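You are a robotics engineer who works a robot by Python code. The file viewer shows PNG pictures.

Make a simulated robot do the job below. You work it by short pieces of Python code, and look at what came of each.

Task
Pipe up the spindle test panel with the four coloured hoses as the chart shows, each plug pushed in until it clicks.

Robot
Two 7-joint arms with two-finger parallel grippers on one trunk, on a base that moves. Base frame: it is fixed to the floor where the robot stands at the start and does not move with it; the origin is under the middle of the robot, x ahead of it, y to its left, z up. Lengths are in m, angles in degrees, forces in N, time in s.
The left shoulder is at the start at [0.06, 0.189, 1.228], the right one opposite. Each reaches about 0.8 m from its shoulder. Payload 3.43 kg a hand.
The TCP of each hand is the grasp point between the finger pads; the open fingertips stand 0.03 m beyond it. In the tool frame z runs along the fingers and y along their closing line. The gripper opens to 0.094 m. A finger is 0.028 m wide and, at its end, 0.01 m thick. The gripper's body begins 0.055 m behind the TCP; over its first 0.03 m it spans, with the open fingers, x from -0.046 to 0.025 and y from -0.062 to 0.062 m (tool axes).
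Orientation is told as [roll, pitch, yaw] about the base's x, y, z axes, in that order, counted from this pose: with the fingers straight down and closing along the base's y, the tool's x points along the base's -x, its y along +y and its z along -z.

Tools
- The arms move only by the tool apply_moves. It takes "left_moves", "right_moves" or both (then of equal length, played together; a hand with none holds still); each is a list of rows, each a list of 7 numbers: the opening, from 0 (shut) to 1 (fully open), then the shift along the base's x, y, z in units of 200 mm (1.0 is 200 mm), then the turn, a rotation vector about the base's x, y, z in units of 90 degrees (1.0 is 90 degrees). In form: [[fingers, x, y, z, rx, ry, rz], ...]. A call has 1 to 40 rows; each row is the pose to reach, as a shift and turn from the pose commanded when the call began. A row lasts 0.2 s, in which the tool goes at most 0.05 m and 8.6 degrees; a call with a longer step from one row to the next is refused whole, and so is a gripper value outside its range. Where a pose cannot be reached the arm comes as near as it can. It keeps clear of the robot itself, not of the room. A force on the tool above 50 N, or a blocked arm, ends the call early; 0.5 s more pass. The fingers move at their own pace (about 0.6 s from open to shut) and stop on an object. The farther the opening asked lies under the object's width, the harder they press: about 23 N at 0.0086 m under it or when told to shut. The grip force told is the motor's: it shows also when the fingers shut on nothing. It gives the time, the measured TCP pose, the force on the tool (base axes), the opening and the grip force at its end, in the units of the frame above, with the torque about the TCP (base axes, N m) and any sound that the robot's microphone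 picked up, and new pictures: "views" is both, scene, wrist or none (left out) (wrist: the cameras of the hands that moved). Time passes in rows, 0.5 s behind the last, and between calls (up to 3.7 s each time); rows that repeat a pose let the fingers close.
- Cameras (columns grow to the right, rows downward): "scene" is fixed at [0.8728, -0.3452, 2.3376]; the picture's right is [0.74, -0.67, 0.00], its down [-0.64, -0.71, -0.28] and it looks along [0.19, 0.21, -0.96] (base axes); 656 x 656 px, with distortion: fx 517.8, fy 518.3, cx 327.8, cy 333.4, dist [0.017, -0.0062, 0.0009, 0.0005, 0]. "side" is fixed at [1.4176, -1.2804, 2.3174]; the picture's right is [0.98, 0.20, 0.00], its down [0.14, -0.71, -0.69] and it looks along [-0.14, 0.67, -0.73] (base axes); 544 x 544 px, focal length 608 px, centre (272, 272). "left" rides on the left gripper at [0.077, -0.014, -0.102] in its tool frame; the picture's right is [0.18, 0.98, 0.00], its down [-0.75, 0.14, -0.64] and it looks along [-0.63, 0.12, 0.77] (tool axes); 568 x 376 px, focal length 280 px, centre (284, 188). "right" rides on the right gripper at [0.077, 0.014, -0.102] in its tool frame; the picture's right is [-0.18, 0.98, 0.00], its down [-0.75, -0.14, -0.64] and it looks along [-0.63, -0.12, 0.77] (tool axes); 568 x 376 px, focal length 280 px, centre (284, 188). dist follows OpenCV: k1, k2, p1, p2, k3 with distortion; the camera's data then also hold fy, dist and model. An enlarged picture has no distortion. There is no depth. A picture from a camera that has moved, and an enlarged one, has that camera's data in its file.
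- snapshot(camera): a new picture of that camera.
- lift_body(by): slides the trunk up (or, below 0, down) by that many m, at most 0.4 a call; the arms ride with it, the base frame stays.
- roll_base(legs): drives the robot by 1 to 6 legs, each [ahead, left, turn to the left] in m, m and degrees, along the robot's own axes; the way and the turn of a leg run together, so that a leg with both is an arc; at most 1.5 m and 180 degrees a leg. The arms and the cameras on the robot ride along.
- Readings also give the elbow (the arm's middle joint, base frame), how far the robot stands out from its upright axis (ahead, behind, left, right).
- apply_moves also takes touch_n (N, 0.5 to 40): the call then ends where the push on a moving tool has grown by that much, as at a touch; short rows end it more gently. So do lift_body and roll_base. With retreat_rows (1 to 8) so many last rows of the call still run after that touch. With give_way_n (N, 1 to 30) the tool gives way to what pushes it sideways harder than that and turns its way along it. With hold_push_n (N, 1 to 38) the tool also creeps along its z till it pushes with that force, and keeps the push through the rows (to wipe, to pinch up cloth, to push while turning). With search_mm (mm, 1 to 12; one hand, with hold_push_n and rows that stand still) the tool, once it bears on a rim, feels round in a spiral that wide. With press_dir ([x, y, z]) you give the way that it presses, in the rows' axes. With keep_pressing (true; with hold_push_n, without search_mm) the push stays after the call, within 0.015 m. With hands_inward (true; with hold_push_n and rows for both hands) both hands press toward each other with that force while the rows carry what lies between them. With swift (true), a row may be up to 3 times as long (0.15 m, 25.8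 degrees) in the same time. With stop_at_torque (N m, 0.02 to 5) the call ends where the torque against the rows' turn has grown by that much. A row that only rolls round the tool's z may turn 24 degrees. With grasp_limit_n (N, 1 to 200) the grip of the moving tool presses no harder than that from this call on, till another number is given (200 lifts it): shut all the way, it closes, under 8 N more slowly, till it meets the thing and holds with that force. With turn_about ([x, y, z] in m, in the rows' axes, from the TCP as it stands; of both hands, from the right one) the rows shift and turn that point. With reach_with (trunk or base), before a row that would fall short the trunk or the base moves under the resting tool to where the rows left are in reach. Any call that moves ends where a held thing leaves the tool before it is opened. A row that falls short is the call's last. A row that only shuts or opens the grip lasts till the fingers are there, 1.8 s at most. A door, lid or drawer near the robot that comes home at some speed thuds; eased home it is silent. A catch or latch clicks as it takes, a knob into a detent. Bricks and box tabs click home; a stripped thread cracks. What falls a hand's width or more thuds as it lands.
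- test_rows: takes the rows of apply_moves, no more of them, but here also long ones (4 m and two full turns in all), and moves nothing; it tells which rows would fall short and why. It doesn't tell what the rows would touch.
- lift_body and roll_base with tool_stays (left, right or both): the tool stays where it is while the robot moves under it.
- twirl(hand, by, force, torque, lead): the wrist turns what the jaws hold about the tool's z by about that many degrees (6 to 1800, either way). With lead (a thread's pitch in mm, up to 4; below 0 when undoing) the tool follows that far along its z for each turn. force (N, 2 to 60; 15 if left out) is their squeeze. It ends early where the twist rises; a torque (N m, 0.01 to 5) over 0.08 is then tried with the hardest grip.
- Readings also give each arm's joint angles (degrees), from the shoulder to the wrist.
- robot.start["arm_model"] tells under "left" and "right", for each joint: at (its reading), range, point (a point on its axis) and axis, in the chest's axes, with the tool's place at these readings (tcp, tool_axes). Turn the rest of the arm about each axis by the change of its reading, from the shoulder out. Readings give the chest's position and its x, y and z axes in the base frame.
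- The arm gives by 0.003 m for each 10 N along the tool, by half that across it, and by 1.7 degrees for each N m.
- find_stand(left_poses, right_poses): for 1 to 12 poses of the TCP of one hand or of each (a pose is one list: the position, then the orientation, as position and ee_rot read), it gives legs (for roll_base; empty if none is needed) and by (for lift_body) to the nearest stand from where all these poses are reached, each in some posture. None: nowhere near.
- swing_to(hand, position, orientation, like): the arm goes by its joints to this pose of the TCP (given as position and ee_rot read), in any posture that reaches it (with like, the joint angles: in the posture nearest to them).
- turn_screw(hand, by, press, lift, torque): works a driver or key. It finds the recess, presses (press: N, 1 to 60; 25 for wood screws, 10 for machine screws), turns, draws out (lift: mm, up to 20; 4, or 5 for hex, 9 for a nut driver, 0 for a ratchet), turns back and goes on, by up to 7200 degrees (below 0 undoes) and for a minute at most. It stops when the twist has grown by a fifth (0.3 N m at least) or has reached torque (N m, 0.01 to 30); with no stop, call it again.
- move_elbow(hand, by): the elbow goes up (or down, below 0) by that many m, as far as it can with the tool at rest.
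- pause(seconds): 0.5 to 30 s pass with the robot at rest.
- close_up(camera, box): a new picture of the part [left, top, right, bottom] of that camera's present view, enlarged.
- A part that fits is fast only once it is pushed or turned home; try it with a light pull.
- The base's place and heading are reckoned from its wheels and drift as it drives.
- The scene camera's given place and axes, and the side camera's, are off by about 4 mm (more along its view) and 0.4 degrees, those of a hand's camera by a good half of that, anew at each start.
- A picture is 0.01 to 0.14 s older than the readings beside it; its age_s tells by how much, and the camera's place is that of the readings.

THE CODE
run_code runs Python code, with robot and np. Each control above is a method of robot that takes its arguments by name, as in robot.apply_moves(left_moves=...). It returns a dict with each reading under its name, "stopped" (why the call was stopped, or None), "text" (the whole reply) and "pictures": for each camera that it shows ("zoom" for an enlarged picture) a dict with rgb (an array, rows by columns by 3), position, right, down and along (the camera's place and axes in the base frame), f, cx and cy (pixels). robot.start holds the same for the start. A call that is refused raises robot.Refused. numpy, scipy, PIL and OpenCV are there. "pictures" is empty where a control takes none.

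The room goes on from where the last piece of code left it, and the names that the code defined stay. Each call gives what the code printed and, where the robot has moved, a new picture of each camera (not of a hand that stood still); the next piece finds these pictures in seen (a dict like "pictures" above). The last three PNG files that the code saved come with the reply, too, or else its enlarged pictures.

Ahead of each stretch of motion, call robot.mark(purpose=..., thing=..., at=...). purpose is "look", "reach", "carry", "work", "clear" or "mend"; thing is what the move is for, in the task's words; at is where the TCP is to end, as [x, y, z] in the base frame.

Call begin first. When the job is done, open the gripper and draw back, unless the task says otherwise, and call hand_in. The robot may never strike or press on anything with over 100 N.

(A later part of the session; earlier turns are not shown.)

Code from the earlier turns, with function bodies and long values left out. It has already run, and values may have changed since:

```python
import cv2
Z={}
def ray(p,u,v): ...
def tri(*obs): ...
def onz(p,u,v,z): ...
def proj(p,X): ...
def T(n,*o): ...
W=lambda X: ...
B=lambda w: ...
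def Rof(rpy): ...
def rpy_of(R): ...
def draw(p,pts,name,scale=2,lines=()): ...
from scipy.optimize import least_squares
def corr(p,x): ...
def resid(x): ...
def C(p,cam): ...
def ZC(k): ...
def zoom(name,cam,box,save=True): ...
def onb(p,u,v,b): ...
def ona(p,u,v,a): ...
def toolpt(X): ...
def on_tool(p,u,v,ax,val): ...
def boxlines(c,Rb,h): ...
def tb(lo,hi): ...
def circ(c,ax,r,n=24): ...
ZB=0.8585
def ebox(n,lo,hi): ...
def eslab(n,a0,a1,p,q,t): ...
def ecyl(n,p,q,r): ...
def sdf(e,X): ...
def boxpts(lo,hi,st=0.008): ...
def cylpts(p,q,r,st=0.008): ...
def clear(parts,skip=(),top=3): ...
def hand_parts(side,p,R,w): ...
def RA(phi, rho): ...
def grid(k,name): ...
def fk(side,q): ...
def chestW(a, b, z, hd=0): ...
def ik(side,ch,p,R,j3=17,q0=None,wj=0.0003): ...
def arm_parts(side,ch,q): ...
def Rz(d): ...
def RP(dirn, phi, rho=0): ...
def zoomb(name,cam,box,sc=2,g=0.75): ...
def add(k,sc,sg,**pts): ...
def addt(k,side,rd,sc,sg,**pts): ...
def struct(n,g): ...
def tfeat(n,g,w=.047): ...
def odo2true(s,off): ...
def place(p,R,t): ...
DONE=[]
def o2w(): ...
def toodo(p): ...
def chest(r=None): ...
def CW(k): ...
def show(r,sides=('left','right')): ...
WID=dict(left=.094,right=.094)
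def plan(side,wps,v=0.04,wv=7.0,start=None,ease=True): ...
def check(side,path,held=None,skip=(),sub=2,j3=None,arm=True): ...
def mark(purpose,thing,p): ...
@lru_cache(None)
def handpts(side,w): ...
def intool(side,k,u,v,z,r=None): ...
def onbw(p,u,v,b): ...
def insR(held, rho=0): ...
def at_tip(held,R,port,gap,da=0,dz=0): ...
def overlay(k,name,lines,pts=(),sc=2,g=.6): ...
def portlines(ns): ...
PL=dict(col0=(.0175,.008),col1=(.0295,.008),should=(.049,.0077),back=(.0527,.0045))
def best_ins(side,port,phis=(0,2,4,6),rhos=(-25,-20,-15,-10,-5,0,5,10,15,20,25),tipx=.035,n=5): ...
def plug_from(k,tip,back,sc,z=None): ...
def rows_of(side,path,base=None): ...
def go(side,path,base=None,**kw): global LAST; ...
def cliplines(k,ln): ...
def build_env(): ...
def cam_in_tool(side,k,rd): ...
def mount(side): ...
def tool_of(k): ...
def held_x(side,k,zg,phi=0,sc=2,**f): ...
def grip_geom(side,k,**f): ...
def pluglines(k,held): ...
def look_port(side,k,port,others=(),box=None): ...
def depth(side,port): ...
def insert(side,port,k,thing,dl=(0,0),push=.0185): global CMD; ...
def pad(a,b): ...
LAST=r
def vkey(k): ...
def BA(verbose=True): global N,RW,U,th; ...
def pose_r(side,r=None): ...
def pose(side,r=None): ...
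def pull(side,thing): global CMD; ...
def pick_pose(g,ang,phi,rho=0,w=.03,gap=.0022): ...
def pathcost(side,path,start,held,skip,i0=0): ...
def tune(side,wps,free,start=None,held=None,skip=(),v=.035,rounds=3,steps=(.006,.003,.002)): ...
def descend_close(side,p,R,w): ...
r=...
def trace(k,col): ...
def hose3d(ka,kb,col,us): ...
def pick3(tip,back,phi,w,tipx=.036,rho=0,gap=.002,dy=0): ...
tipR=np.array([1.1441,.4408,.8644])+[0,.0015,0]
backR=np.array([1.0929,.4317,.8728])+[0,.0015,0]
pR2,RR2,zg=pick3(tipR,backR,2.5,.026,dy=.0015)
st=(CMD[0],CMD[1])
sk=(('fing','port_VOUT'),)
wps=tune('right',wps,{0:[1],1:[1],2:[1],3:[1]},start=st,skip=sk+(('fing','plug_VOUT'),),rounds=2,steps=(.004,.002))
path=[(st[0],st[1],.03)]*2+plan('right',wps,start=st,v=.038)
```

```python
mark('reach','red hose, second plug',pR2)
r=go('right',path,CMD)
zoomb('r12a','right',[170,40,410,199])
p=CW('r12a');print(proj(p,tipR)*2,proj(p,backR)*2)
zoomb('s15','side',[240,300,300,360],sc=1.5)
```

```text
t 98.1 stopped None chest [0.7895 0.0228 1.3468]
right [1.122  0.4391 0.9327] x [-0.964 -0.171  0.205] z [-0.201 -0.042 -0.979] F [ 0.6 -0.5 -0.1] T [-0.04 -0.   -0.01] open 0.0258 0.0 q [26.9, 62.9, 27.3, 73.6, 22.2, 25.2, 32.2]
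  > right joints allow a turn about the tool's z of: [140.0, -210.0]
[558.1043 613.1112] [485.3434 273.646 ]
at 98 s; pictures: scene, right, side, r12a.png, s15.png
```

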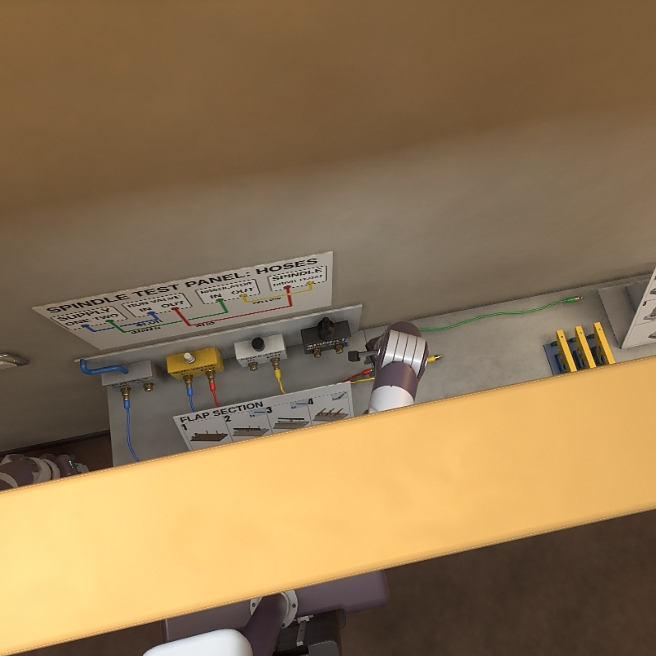

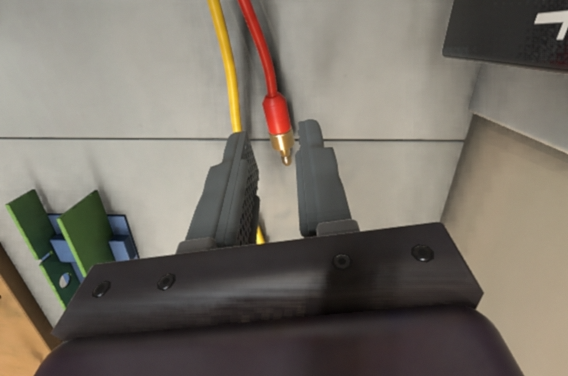

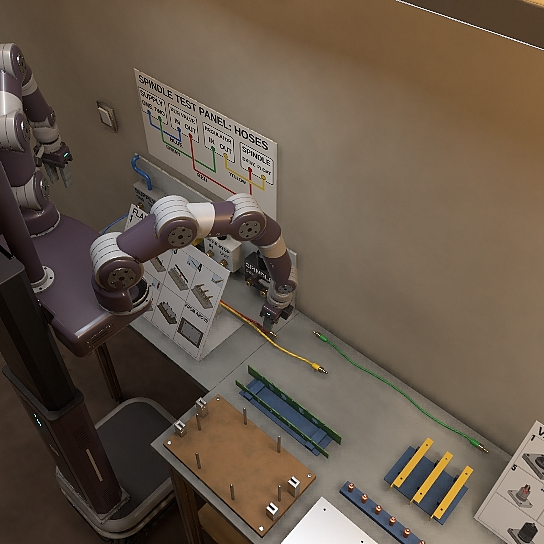

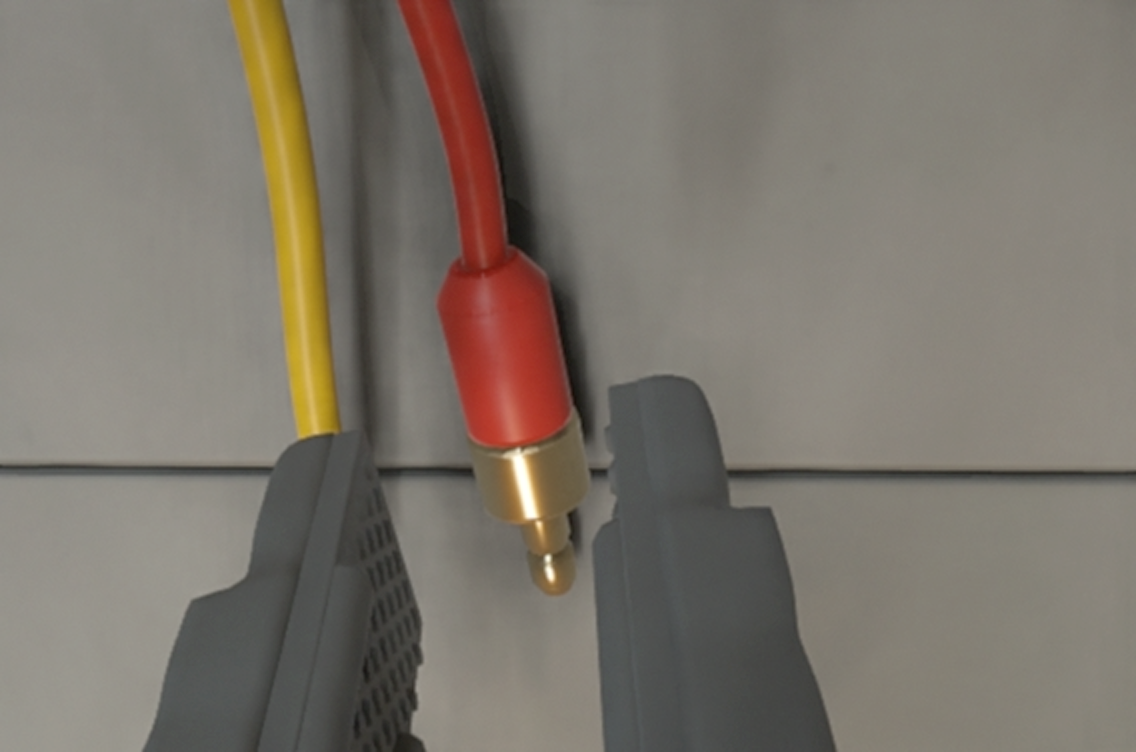

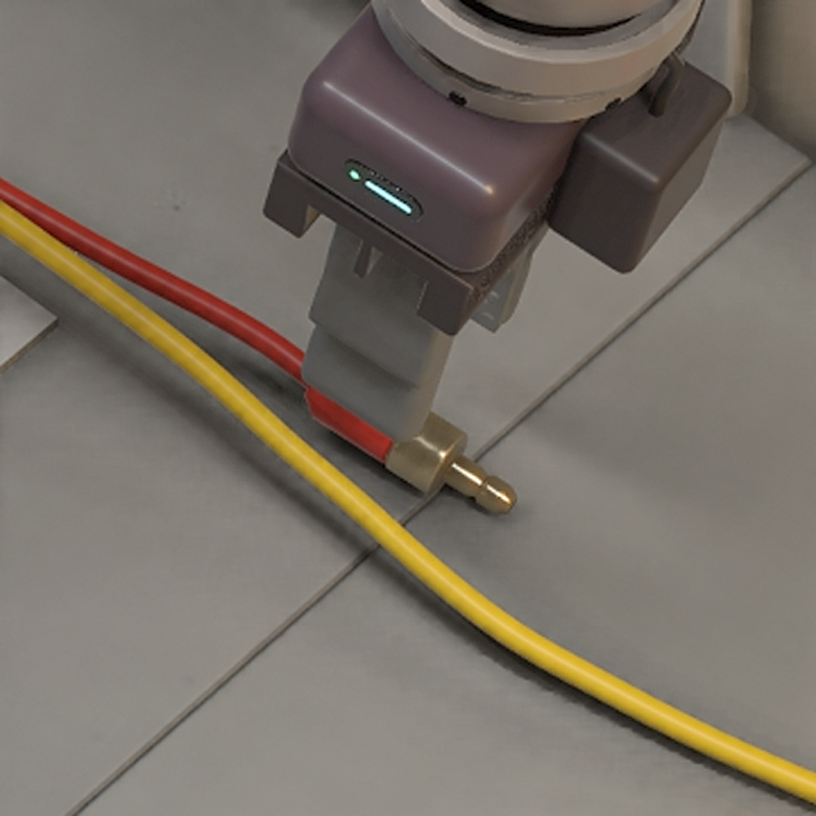

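```python
print(tri((CW('c14'),638/1.5,372/1.5),(CW('s14'),570/1.5,470/1.5),(CW('r12a'),555/2,593/2)),tri((CW('c14'),370/1.5,467/1.5),(CW('s14'),436/1.5,388/1.5),(CW('r12a'),483/2,259/2)))
tipR=onz(CW('r12a'),555/2,593/2,.8642);backR=onz(CW('r12a'),483/2,259/2,.8722);print(tipR,backR,np.linalg.norm(tipR-backR),onz(CW('r12a'),310/2,300/2,.880),onz(CW('r12a'),318/2,425/2,.877))
pR2,RR2,zg=pick3(tipR,backR,2.5,.026,dy=.001)
axR=(tipR-backR)/np.linalg.norm(tipR-backR)
r=descend_close('right',pR2,RR2,.026)
zoomb('r13a','right',[190,100,390,232]);zoomb('s16','side',[250,310,290,350],sc=1.5)
```

```text
(array([1.1432, 0.4417, 0.8617]), [0.0013, 0.0008, 0.0011]) (array([1.0922, 0.4325, 0.8712]), [0.001, 0.0002, 0.0009])
[1.1409 0.4418 0.8642] [1.0912 0.4329 0.8722] 0.051104717916192956 [1.0948 0.4119 0.88  ] [1.1116 0.4109 0.877 ]
dir 10.2 pitch 9.0 zg 0.0233 tcp [1.111  0.4375 0.8925]
6 rows; end q [25. 70. 27. 68. 25. 23. 31.] gamma 76 []
t 100.3 stopped None chest [0.7893 0.0227 1.3469]
right [1.1124 0.4368 0.8933] x [-0.964 -0.171  0.204] z [-0.201 -0.035 -0.979] F [-0.8 -0.2  2.9] T [-0.05  0.02 -0.01] open 0.0257 0.0 q [25.7, 69.5, 27.8, 68.5, 25.0, 23.0, 30.4]
  > right joints allow a turn about the tool's z of: [140.0, -210.0]
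t 101.8 stopped None chest [0.7895 0.0228 1.3468]
right [1.112  0.4373 0.8929] x [-0.964 -0.172  0.202] z [-0.199 -0.031 -0.979] F [0.2 1.  0. ] T [0.01 0.01 0.  ] open 0.0145 20.7 q [25.7, 69.4, 28.0, 68.5, 25.4, 22.7, 30.0]
  > left_mean force: [-0.08, -0.18, -0.35]
  > right_mean force: [0.01, 0.16, 0.47]
  > right joints allow a turn about the tool's z of: [140.0, -210.0]
at 102 s; pictures: scene, right, side, r13a.png, s16.png
```

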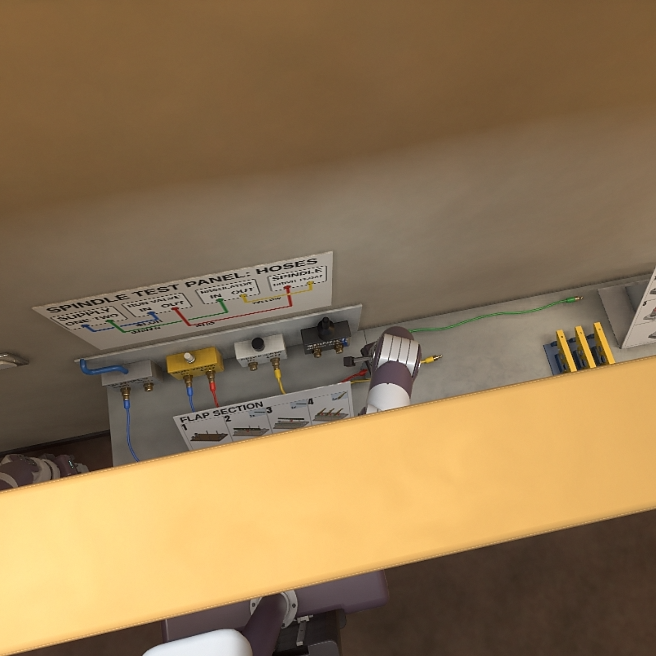

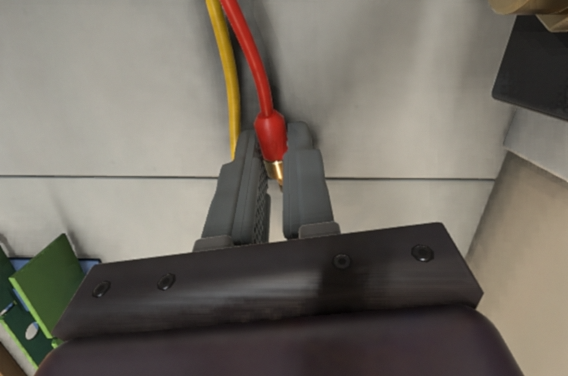

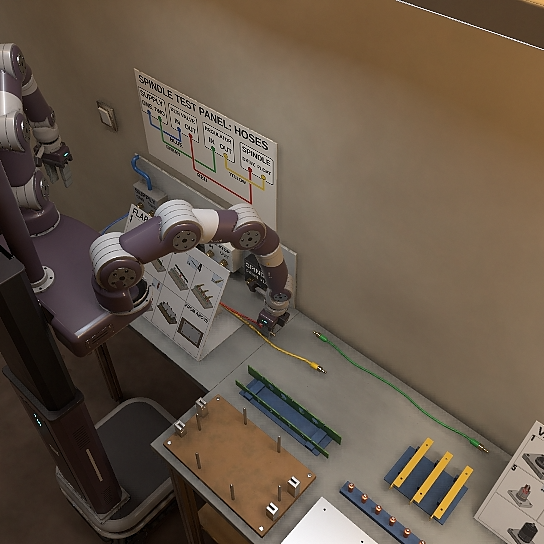

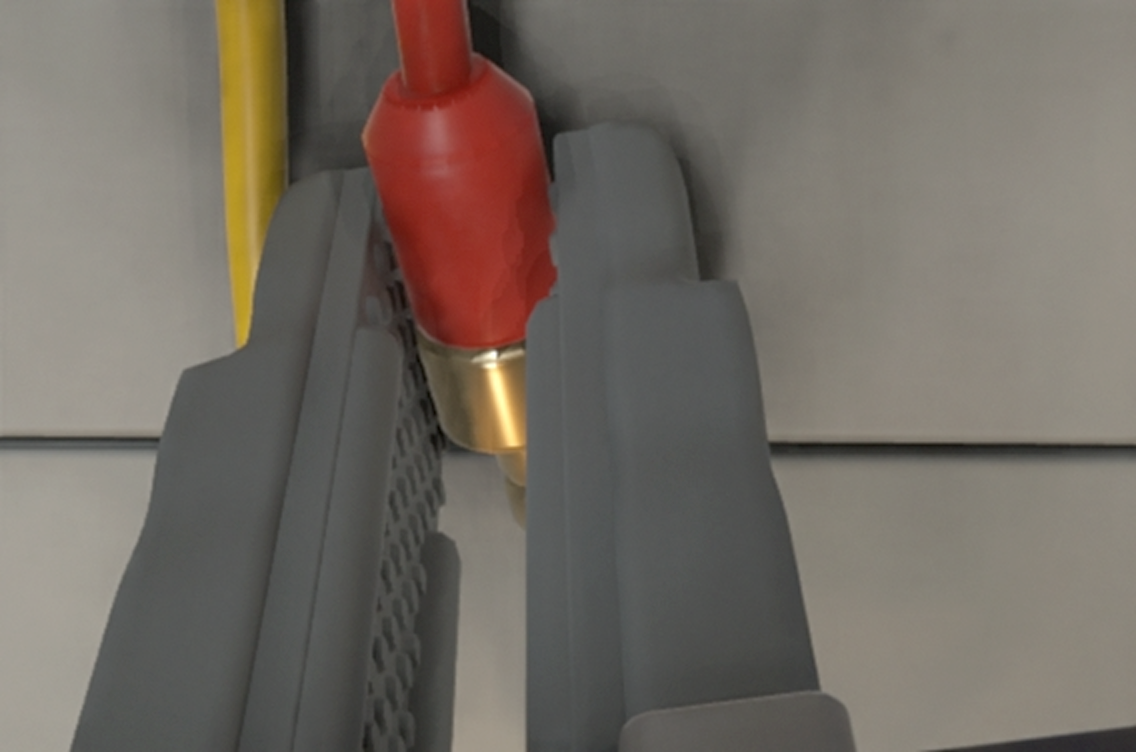

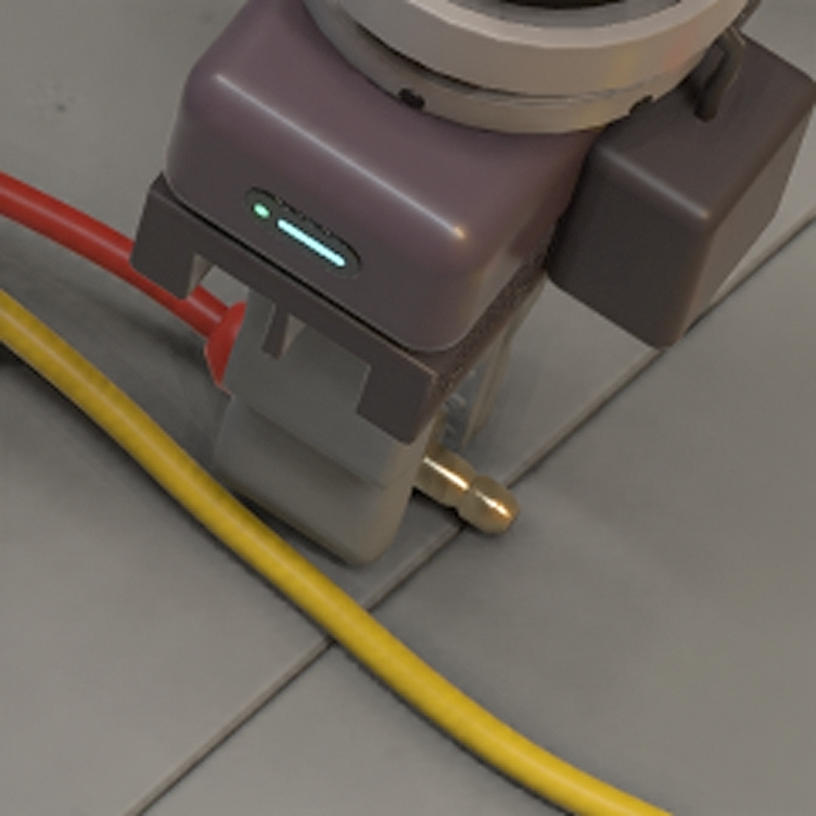

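```python
Pk,Rk=tool_of('r13a')
tl=lambda X:Rk.T@(X-Pk)
X,e=tri((CW('r13a'),437/2,80/2),(CW('s16'),224/1.5,334/1.5));print('back',X,tl(X),e)
X,e=tri((CW('r13a'),541/2,535/2),(CW('s16'),513/1.5,522/1.5));print('tip',X,tl(X),e)
def on_y0(k,u,v,sc):
    o,d=ray(CW(k),u/sc,v/sc);o=tl(o);d=Rk.T@d;return o+d*(0-o[1])/d[1]
print('side view on y=0: tip',on_y0('s16',513,522,1.5),'back',on_y0('s16',224,334,1.5),'stem',on_y0('s16',440,472,1.5))
for zg in(.020,.023,.026):
    for ph in(-4,0,2.5):print(zg,ph,end=' ');held_x('right','r13a',zg,ph,col0=(497,454),col1=(480,349),should=(448,160),back=(437,108))
# finger in the side view, to check that view's offset
for n,f in dict(a=[-.014,-.017,.03],b=[.014,-.017,.03],c=[-.025,-.0465,-.055],d=[.025,-.0465,-.055]).items():print(n,proj(CW('s16'),Pk+Rk@np.array(f))*1.5)
```

```text
back [1.0844 0.4319 0.8724] [ 0.0234 -0.0007  0.026 ] [0.0002, 0.0002]
tip [1.1343 0.4403 0.8627] [-0.0281 -0.0012  0.0252] [0.0002, 0.0002]
side view on y=0: tip [-0.0275  0.      0.0276] back [0.0238 0.     0.0274] stem [-0.0145  0.      0.027 ]
0.02 -4 tip distances [0.024  0.0239 0.025  0.0259]
0.02 0 tip distances [0.0242 0.0247 0.0264 0.0271]
0.02 2.5 tip distances [0.0243 0.0252 0.0272 0.0278]
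0.023 -4 tip distances [0.0264 0.026  0.0265 0.0273]
0.023 0 tip distances [0.0265 0.0267 0.0279 0.0285]
0.023 2.5 tip distances [0.0266 0.0271 0.0287 0.0292]
0.026 -4 tip distances [0.0289 0.0281 0.0281 0.0288]
0.026 0 tip distances [0.0288 0.0287 0.0294 0.0299]
0.026 2.5 tip distances [0.0288 0.0291 0.0302 0.0305]
a [372.8064 559.2945]
b [214.7523 456.7338]
c [426.707  436.4677]
d [130.9036 245.463 ]
at 102 s; pictures: none, as the robot has not moved
```

```python
P0,Rc=pose('right');dirp=Rz(10)[:,0]
mark('mend','red hose, second plug: grip farther back',P0-dirp*.008)
path=[(P0,Rc,.024),(P0+[0,0,.001],Rc,.024),(P0-dirp*.004+[0,.0005,.001],Rc,.024),(P0-dirp*.008+[0,.001,.0005],Rc,.024)]
r=go('right',path)
zoomb('r14a','right',[190,100,390,232]);zoomb('s17','side',[250,310,290,350],sc=1.5)
```

```text
t 103.2 stopped None chest [0.7893 0.0229 1.3468]
right [1.1038 0.4365 0.8934] x [-0.965 -0.171  0.2  ] z [-0.198 -0.033 -0.98 ] F [ 0.6  0.4 -0.5] T [0.   0.01 0.03] open 0.0238 0.0 q [24.7, 68.7, 28.7, 69.2, 26.5, 21.9, 29.8]
  > right joints allow a turn about the tool's z of: [140.0, -210.0]
at 103 s; pictures: scene, right, side, r14a.png, s17.png
```

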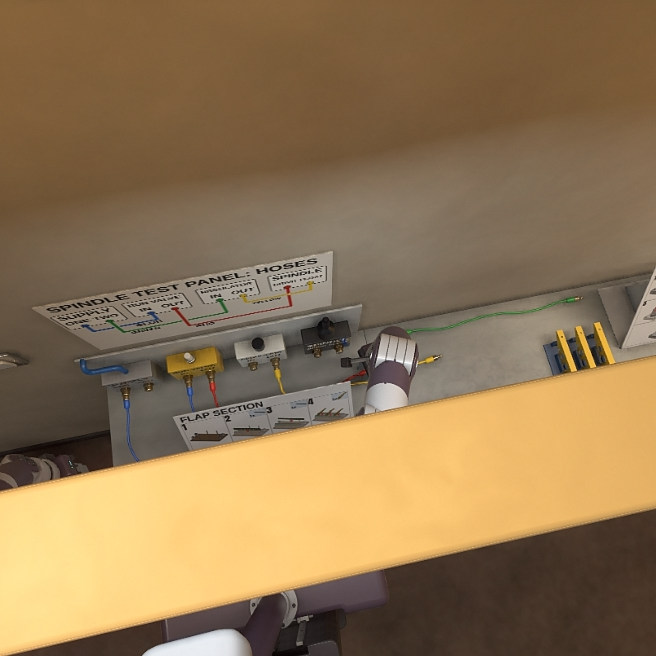

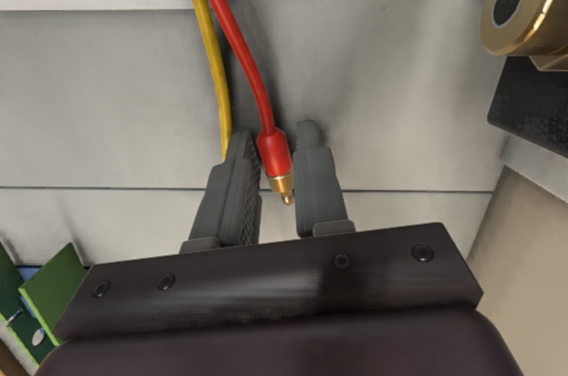

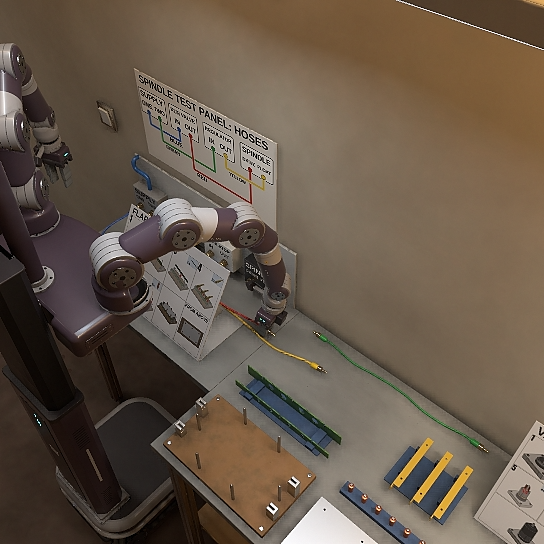

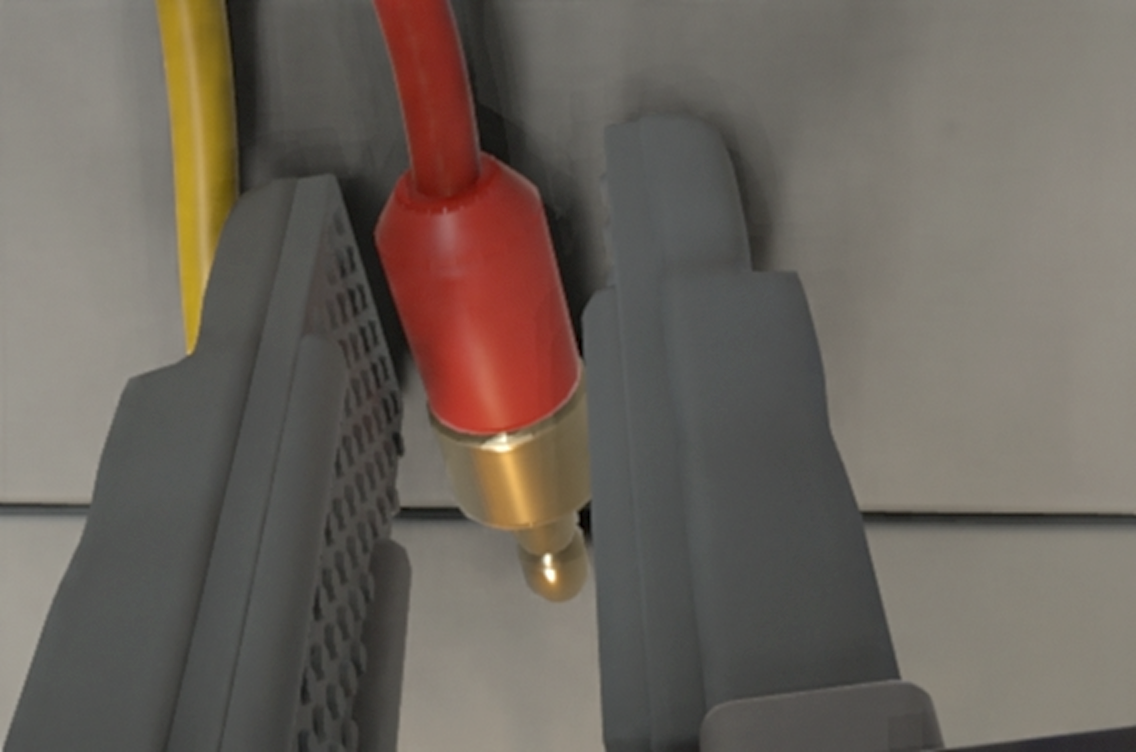

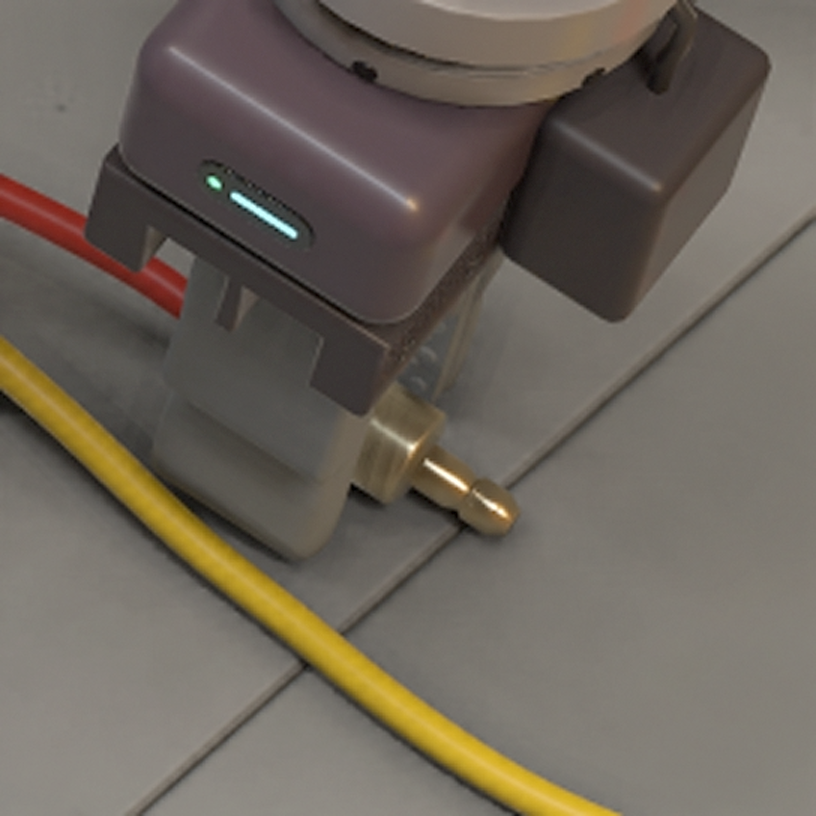

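```python
P0,Rc=pose('right')
r=go('right',[(P0+[0,.0003,-.0006],Rc,x) for x in(.018,.014,0,0)])
zoomb('r15a','right',[190,100,390,232]);zoomb('s18','side',[250,310,290,350],sc=1.5)
```

```text
t 104.7 stopped None chest [0.7895 0.0229 1.3468]
right [1.103  0.4375 0.893 ] x [-0.964 -0.172  0.201] z [-0.197 -0.038 -0.98 ] F [0.6 0.6 1. ] T [0.03 0.05 0.03] open 0.0146 21.6 q [24.5, 69.1, 28.3, 69.0, 25.9, 22.3, 30.6]
  > left_mean force: [-0.19, -0.05, -0.08]
  > right_mean force: [0.04, -0.14, -0.12]
  > right joints allow a turn about the tool's z of: [140.0, -210.0]
at 105 s; pictures: scene, right, side, r15a.png, s18.png
```

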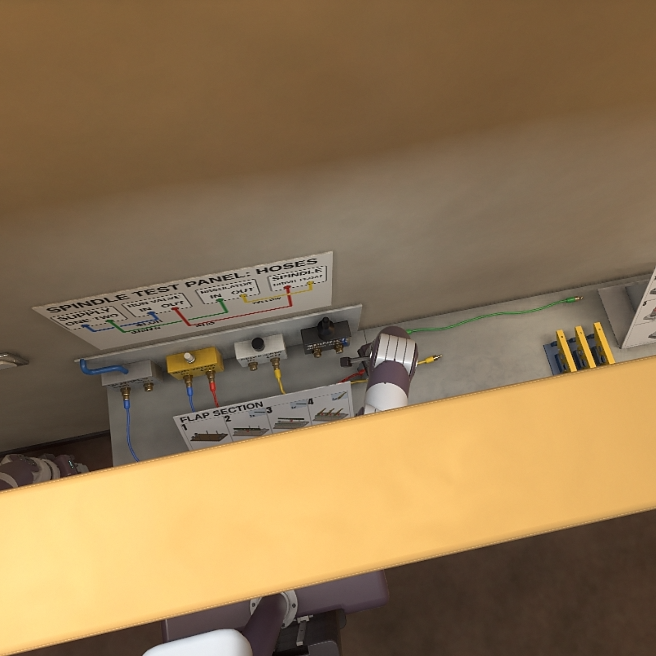

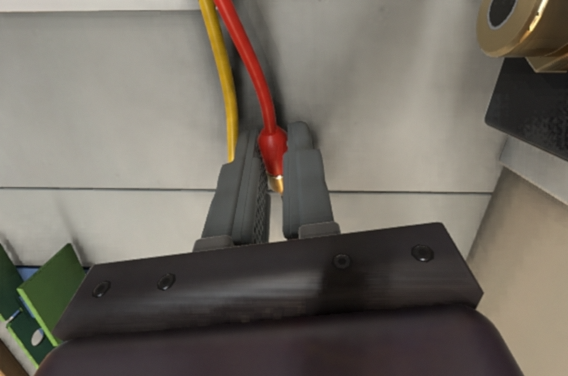

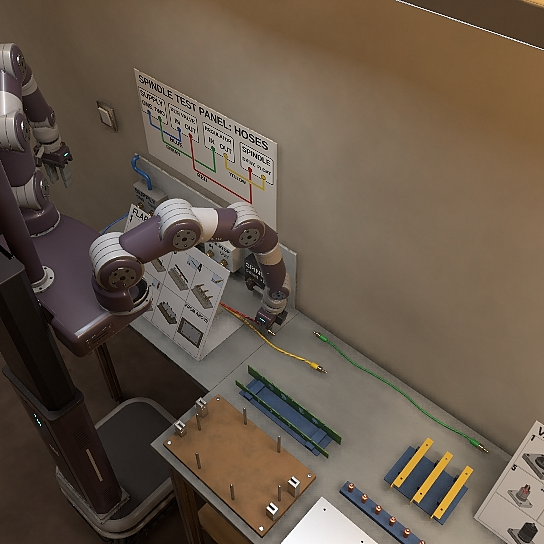

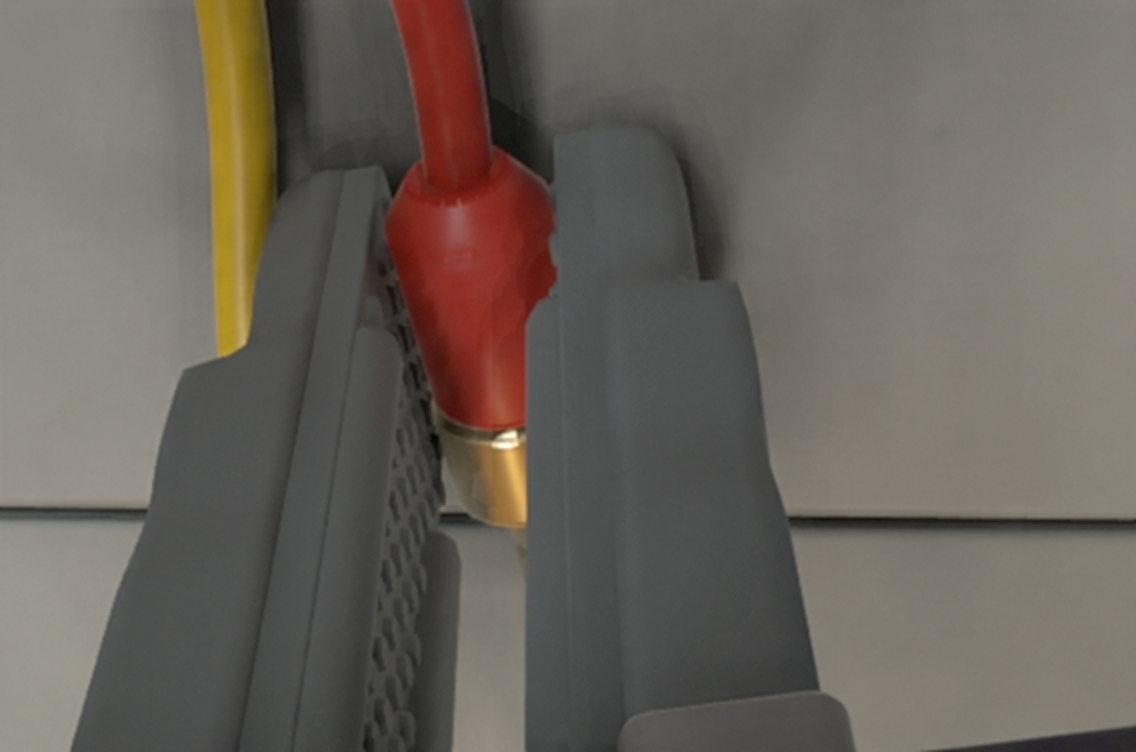

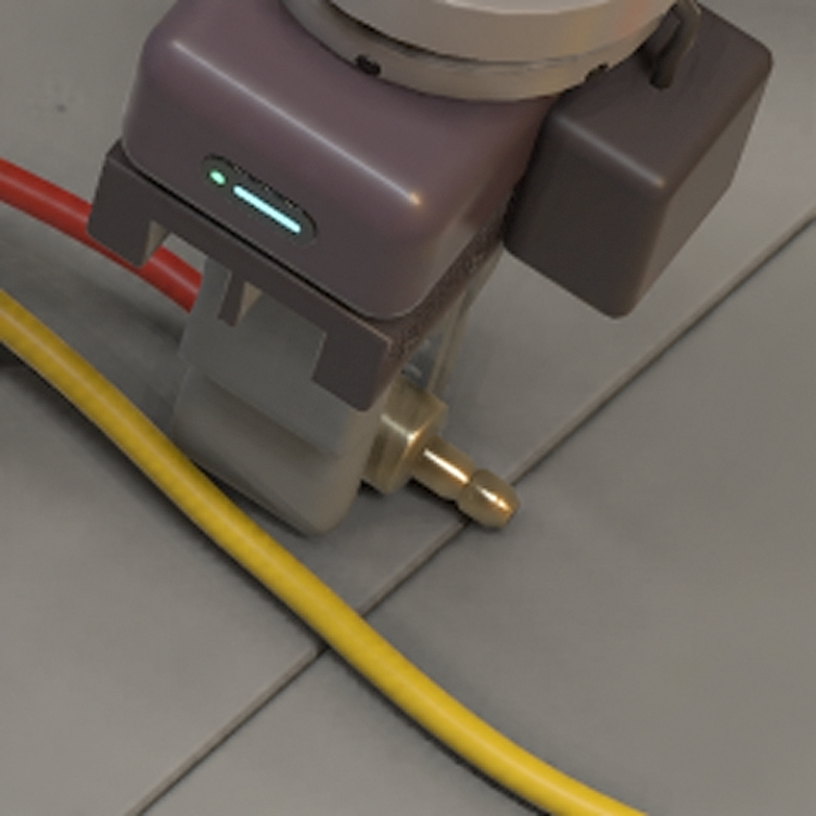

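```python
def fit_held(kh,fh,ks=None,fs=None,corners=None,prior=(.036,.025,1.5),sp=(.01,.003,4)):
    Pk,Rk=tool_of(kh);ph=CW(kh);ps=CW(ks) if ks else None;off=0
    if corners: off=np.mean([np.array(uv)/1.5-proj(ps,Pk+Rk@np.array(f)) for f,uv in corners],0);print('side offset px',off*1.5)
    def geo(x):
        f=np.radians(x[2]);ax=np.array([-np.cos(f),0,-np.sin(f)]);up=np.array([np.sin(f),0,-np.cos(f)]);return np.array([0,0,x[1]])+x[0]*ax,ax,up
    def res(x):
        t,ax,up=geo(x);r=[]
        for n,(u,v) in fh.items():
            s,rad=PL[n];r.append((proj(ph,Pk+Rk@(t-s*ax+rad*up))[1]*2-v)/4)
        for s,uv in (fs or []):r+=list((proj(ps,Pk+Rk@(t-s*ax))+off-np.array(uv)/1.5)*1.5/4)
        return np.r_[r,(x-prior)/np.array(sp)]
    s=least_squares(res,np.array(prior),x_scale=[.001,.001,1]);print('tipx,zg,phi',s.x,s.fun.round(1));t,ax,up=geo(s.x);return (t,ax),s.x[2]
HELD,phi=fit_held('r15a',dict(col0=(520,529),col1=(500,430),should=(468,254),back=(458,201)),'s18',[(0,(517,517)),(.0095,(468,484)),(.0175,(424,452))],[([-.024,-.0465,-.055],(365,410)),([.024,-.0465,-.055],(87,228))])
print(HELD)
_=best_ins('right','DRIVE',phis=(round(phi,1),),tipx=-HELD[0][0],rhos=(-30,-25,-20,-15,-10),n=5)
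```

```text
side offset px [-9.8438 18.447 ]
tipx,zg,phi [0.0365 0.0227 0.3848] [ 1.4  1.7 -0.3 -1.4  0.   0.8 -1.2  0.4 -1.5  1.1  0.1 -0.8 -0.3]
(array([-0.0365,  0.    ,  0.0224]), array([-1.    ,  0.    , -0.0067]))
right DRIVE (9.6, np.float64(0.4), -30, [(9.6, 'box', 'blk_spi'), (12.4, 'cam', 'sign')])
right DRIVE (9.3, np.float64(0.4), -25, [(9.3, 'box', 'blk_spi'), (9.5, 'cam', 'sign')])
right DRIVE (7.0, np.float64(0.4), -20, [(7.0, 'cam', 'sign'), (9.6, 'box', 'blk_spi')])
right DRIVE (4.9, np.float64(0.4), -15, [(4.9, 'cam', 'sign'), (10.4, 'box', 'blk_spi')])
right DRIVE (3.3, np.float64(0.4), -10, [(3.3, 'cam', 'sign'), (7.8, 'cam', 'gusset')])
at 105 s; pictures: none, as the robot has not moved
```

```python
HELD=(np.array([-.0366,0,.0228]),HELD[1])
Ri=insR(HELD,-25);pre=at_tip(HELD,Ri,'DRIVE',.005);P0,Rc=pose('right')
sk=(('fing','bench2'),('plug','bench2'),('fing','bench'),('plug','bench'))
wps=[(P0+[-.006,.002,.035],RP(11,9),0),([1.05,.443,.962],RP(28,4,-6),0),([.995,.447,.962],RP(60,1,-17),0),(pre,Ri,0)]
wps=tune('right',wps,{1:[1,2],2:[1,2]},held=HELD,skip=sk,rounds=2,steps=(.003,.0015))
path=plan('right',wps,v=.028)
check('right',path,HELD,skip=sk);print(robot.test_rows(right_moves=rows_of('right',path))['text'])
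```

```text
[array([1.097 , 0.4395, 0.928 ]), array([1.05 , 0.434, 0.962]), array([0.995, 0.438, 0.962]), array([0.9655, 0.4488, 0.9542])] 0.567
16 rows; end q [-15.  60.  28.  81. -55.  30.  68.] gamma 79 [(5.0, 15, 'plug', 'port_DRIVE'), (8.6, 6, 'body', 'spindle'), (8.9, 15, 'cam', 'sign'), (11.3, 8, 'box', 'spindle'), (15.6, 13, 'box', 'blk_spi'), (16.1, 6, 'body', 'blk_spi'), (17.3, 15, 'plug', 'hex_DRIVE'), (19.5, 7, 'flange', 'spindle')]
every row is in reach
at 105 s; pictures: scene, side
```

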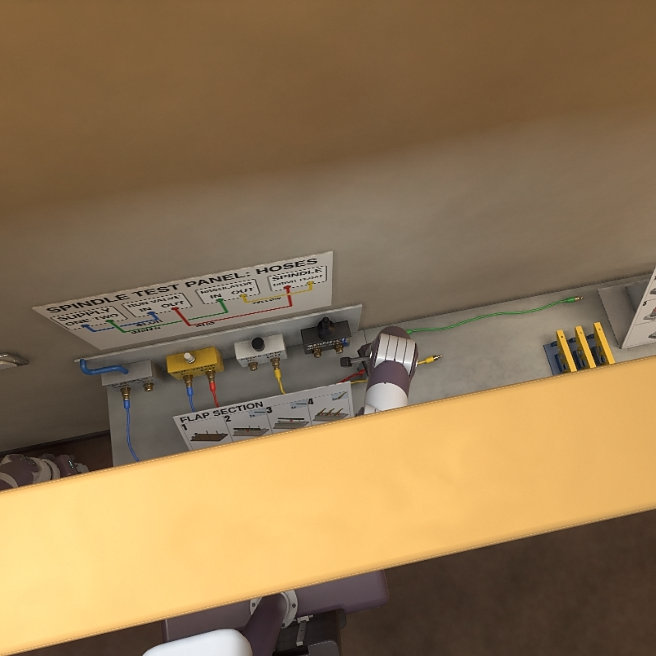

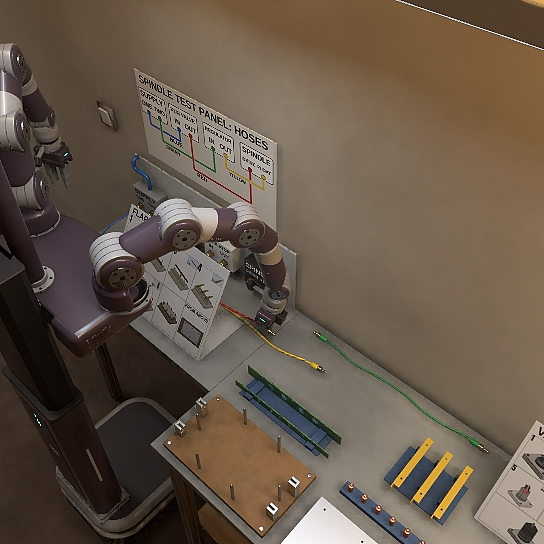

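```python
def qpath(side,path,j3=None):
    ch=chest();q=np.array(LAST[side+'_joint angles']);j3=q[2] if j3 is None else j3;out=[]
    for p,R,w in path:q,e=ik(side,ch,p,R,j3,q);out.append(q[4:].round().astype(int).tolist())
    print(out)
qpath('right',path)
wps2=[wps[0],(wps[1][0]+[0,-.004,0],RP(28,5,-2),0),(wps[2][0]+[0,-.002,0],RP(60,2,-15),0),wps[3]]
wps2=tune('right',wps2,{1:[1,2],2:[1,2]},held=HELD,skip=sk,rounds=2,steps=(.003,.0015))
path2=plan('right',wps2,v=.028);qpath('right',path2);check('right',path2,HELD,skip=sk)
```

```text
[[25, 21, 32], [22, 19, 36], [13, 19, 43], [5, 19, 49], [-3, 20, 53], [-9, 21, 57], [-15, 23, 60], [-20, 25, 61], [-24, 26, 62], [-29, 27, 63], [-34, 28, 64], [-39, 29, 65], [-44, 29, 66], [-49, 30, 67], [-53, 30, 67], [-55, 30, 68]]
[array([1.097 , 0.4395, 0.928 ]), array([1.05 , 0.427, 0.962]), array([0.995 , 0.4345, 0.956 ]), array([0.9655, 0.4488, 0.9542])] 0.423
[[25, 21, 32], [22, 19, 35], [18, 17, 37], [14, 16, 37], [7, 15, 41], [-2, 15, 47], [-10, 18, 53], [-16, 21, 56], [-22, 23, 58], [-27, 25, 60], [-32, 26, 62], [-38, 27, 63], [-43, 28, 65], [-49, 29, 66], [-53, 30, 67], [-55, 30, 68]]
16 rows; end q [-15.  60.  28.  81. -55.  30.  68.] gamma 79 [(5.0, 15, 'plug', 'port_DRIVE'), (8.9, 15, 'cam', 'sign'), (15.8, 13, 'box', 'blk_spi'), (16.3, 8, 'box', 'spindle'), (17.3, 15, 'plug', 'hex_DRIVE'), (18.5, 6, 'body', 'spindle')]
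at 105 s; pictures: none, as the robot has not moved
```

```python
mark('carry','red hose plug to SPINDLE DRIVE',pre)
r=go('right',path2)
look_port('right','r16a','DRIVE',['FLOAT'],box=[120,105,360,264])
zoomb('s19','side',[225,268,270,313],sc=1.5);overlay('s19','o2',portlines(['DRIVE','FLOAT']),sc=1.5)
```

```text
t 109.1 stopped None chest [0.7887 0.0221 1.3467]
right [0.966  0.4492 0.9539] x [-0.003 -1.     0.006] z [ 0.42  -0.007 -0.907] F [-0.5  0.8 -0.3] T [ 0.01  0.02 -0.03] open 0.0146 21.2 q [-14.8, 56.1, 35.0, 76.9, -53.5, 30.2, 65.9]
  > right joints allow a turn about the tool's z of: [120.0, -240.0]
tip-port [ 0.0006 -0.004  -0.0001] axis [ 0.0001  1.     -0.0009] {'DRIVE': array([811., 503.]), 'FLOAT': array([439., 432.])}
at 109 s; pictures: scene, right, side, o1.png, s19.png, o2.png
```

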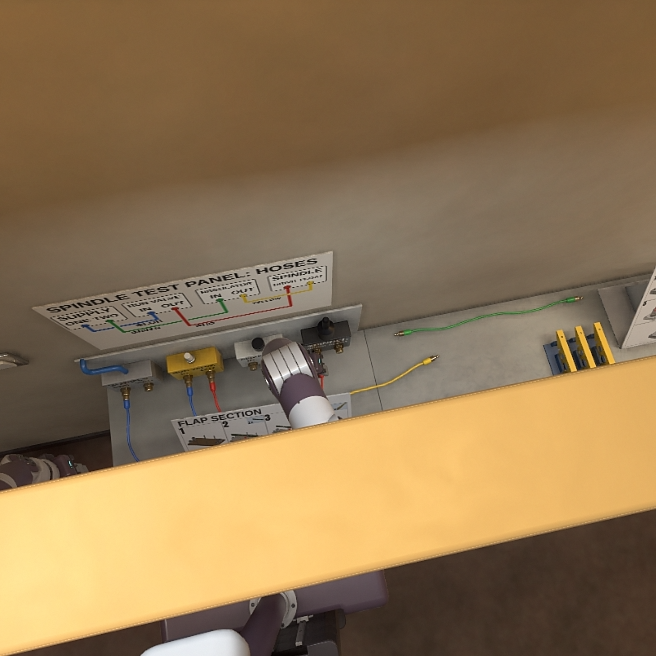

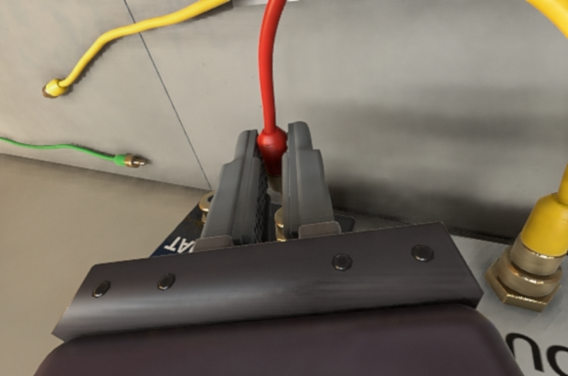

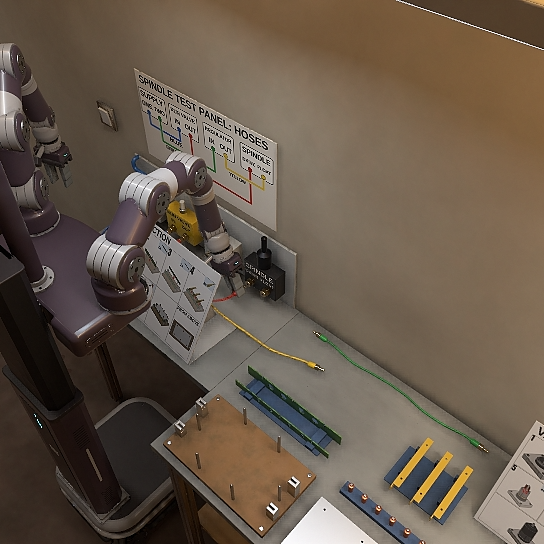

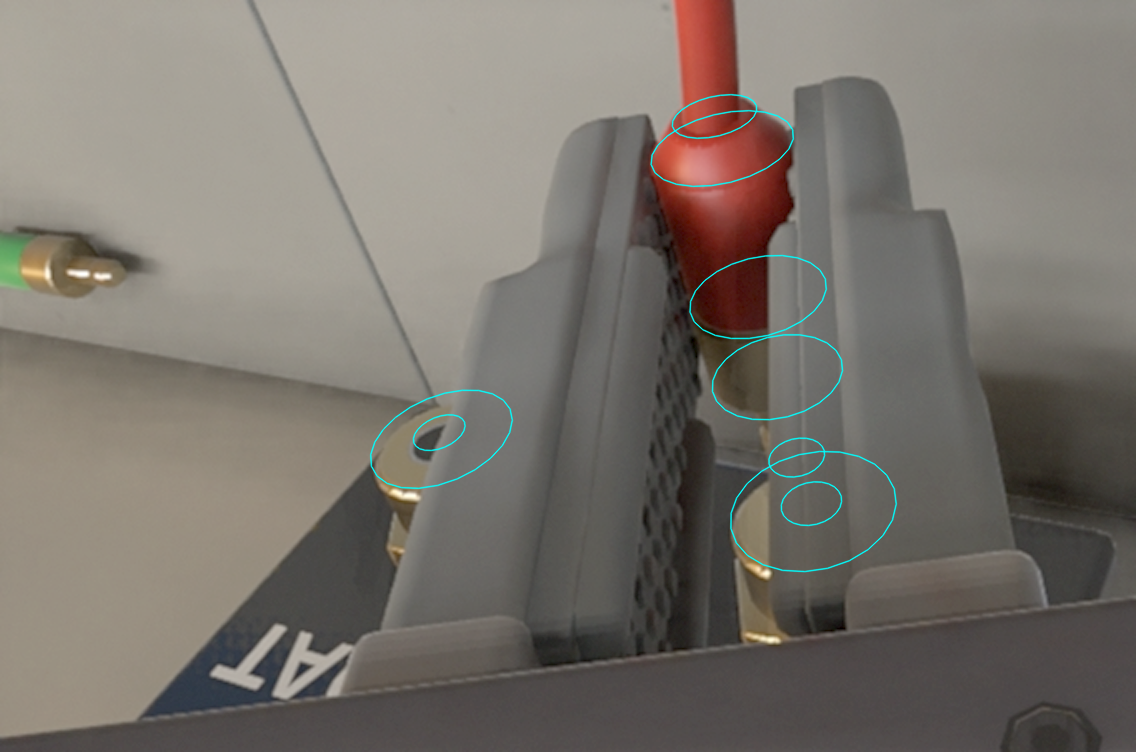

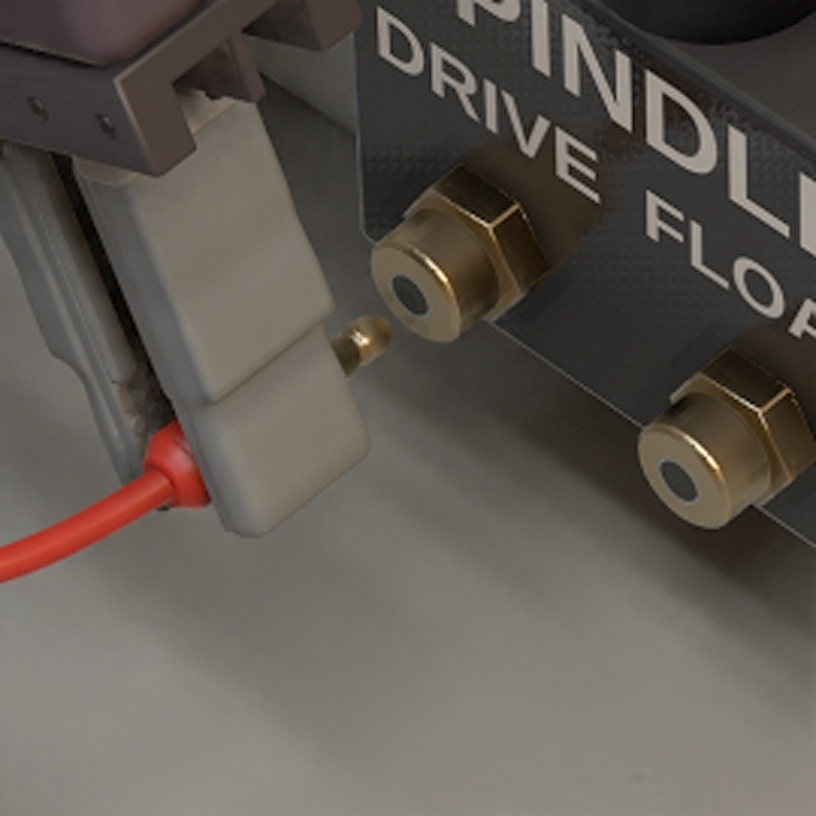

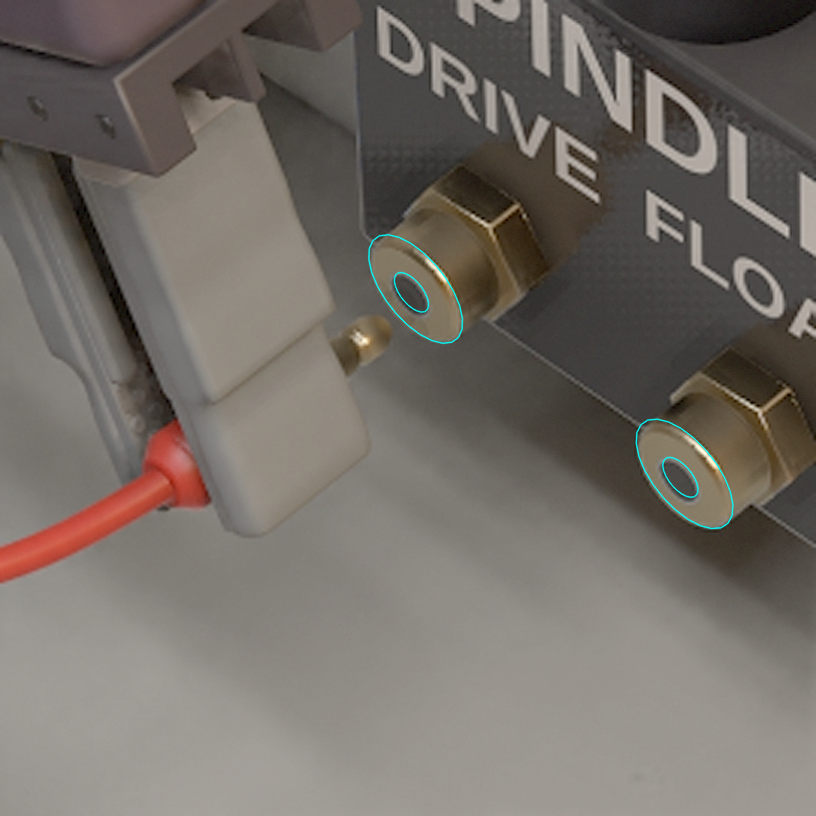

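```python
zoomb('c15','scene',[160,340,380,460],sc=1.5);zoomb('s20','side',[150,255,270,375],sc=1.5);zoomb('r16b','right',[0,0,568,376],sc=2)
```

```text
at 109 s; pictures: c15.png, s20.png, r16b.png
```

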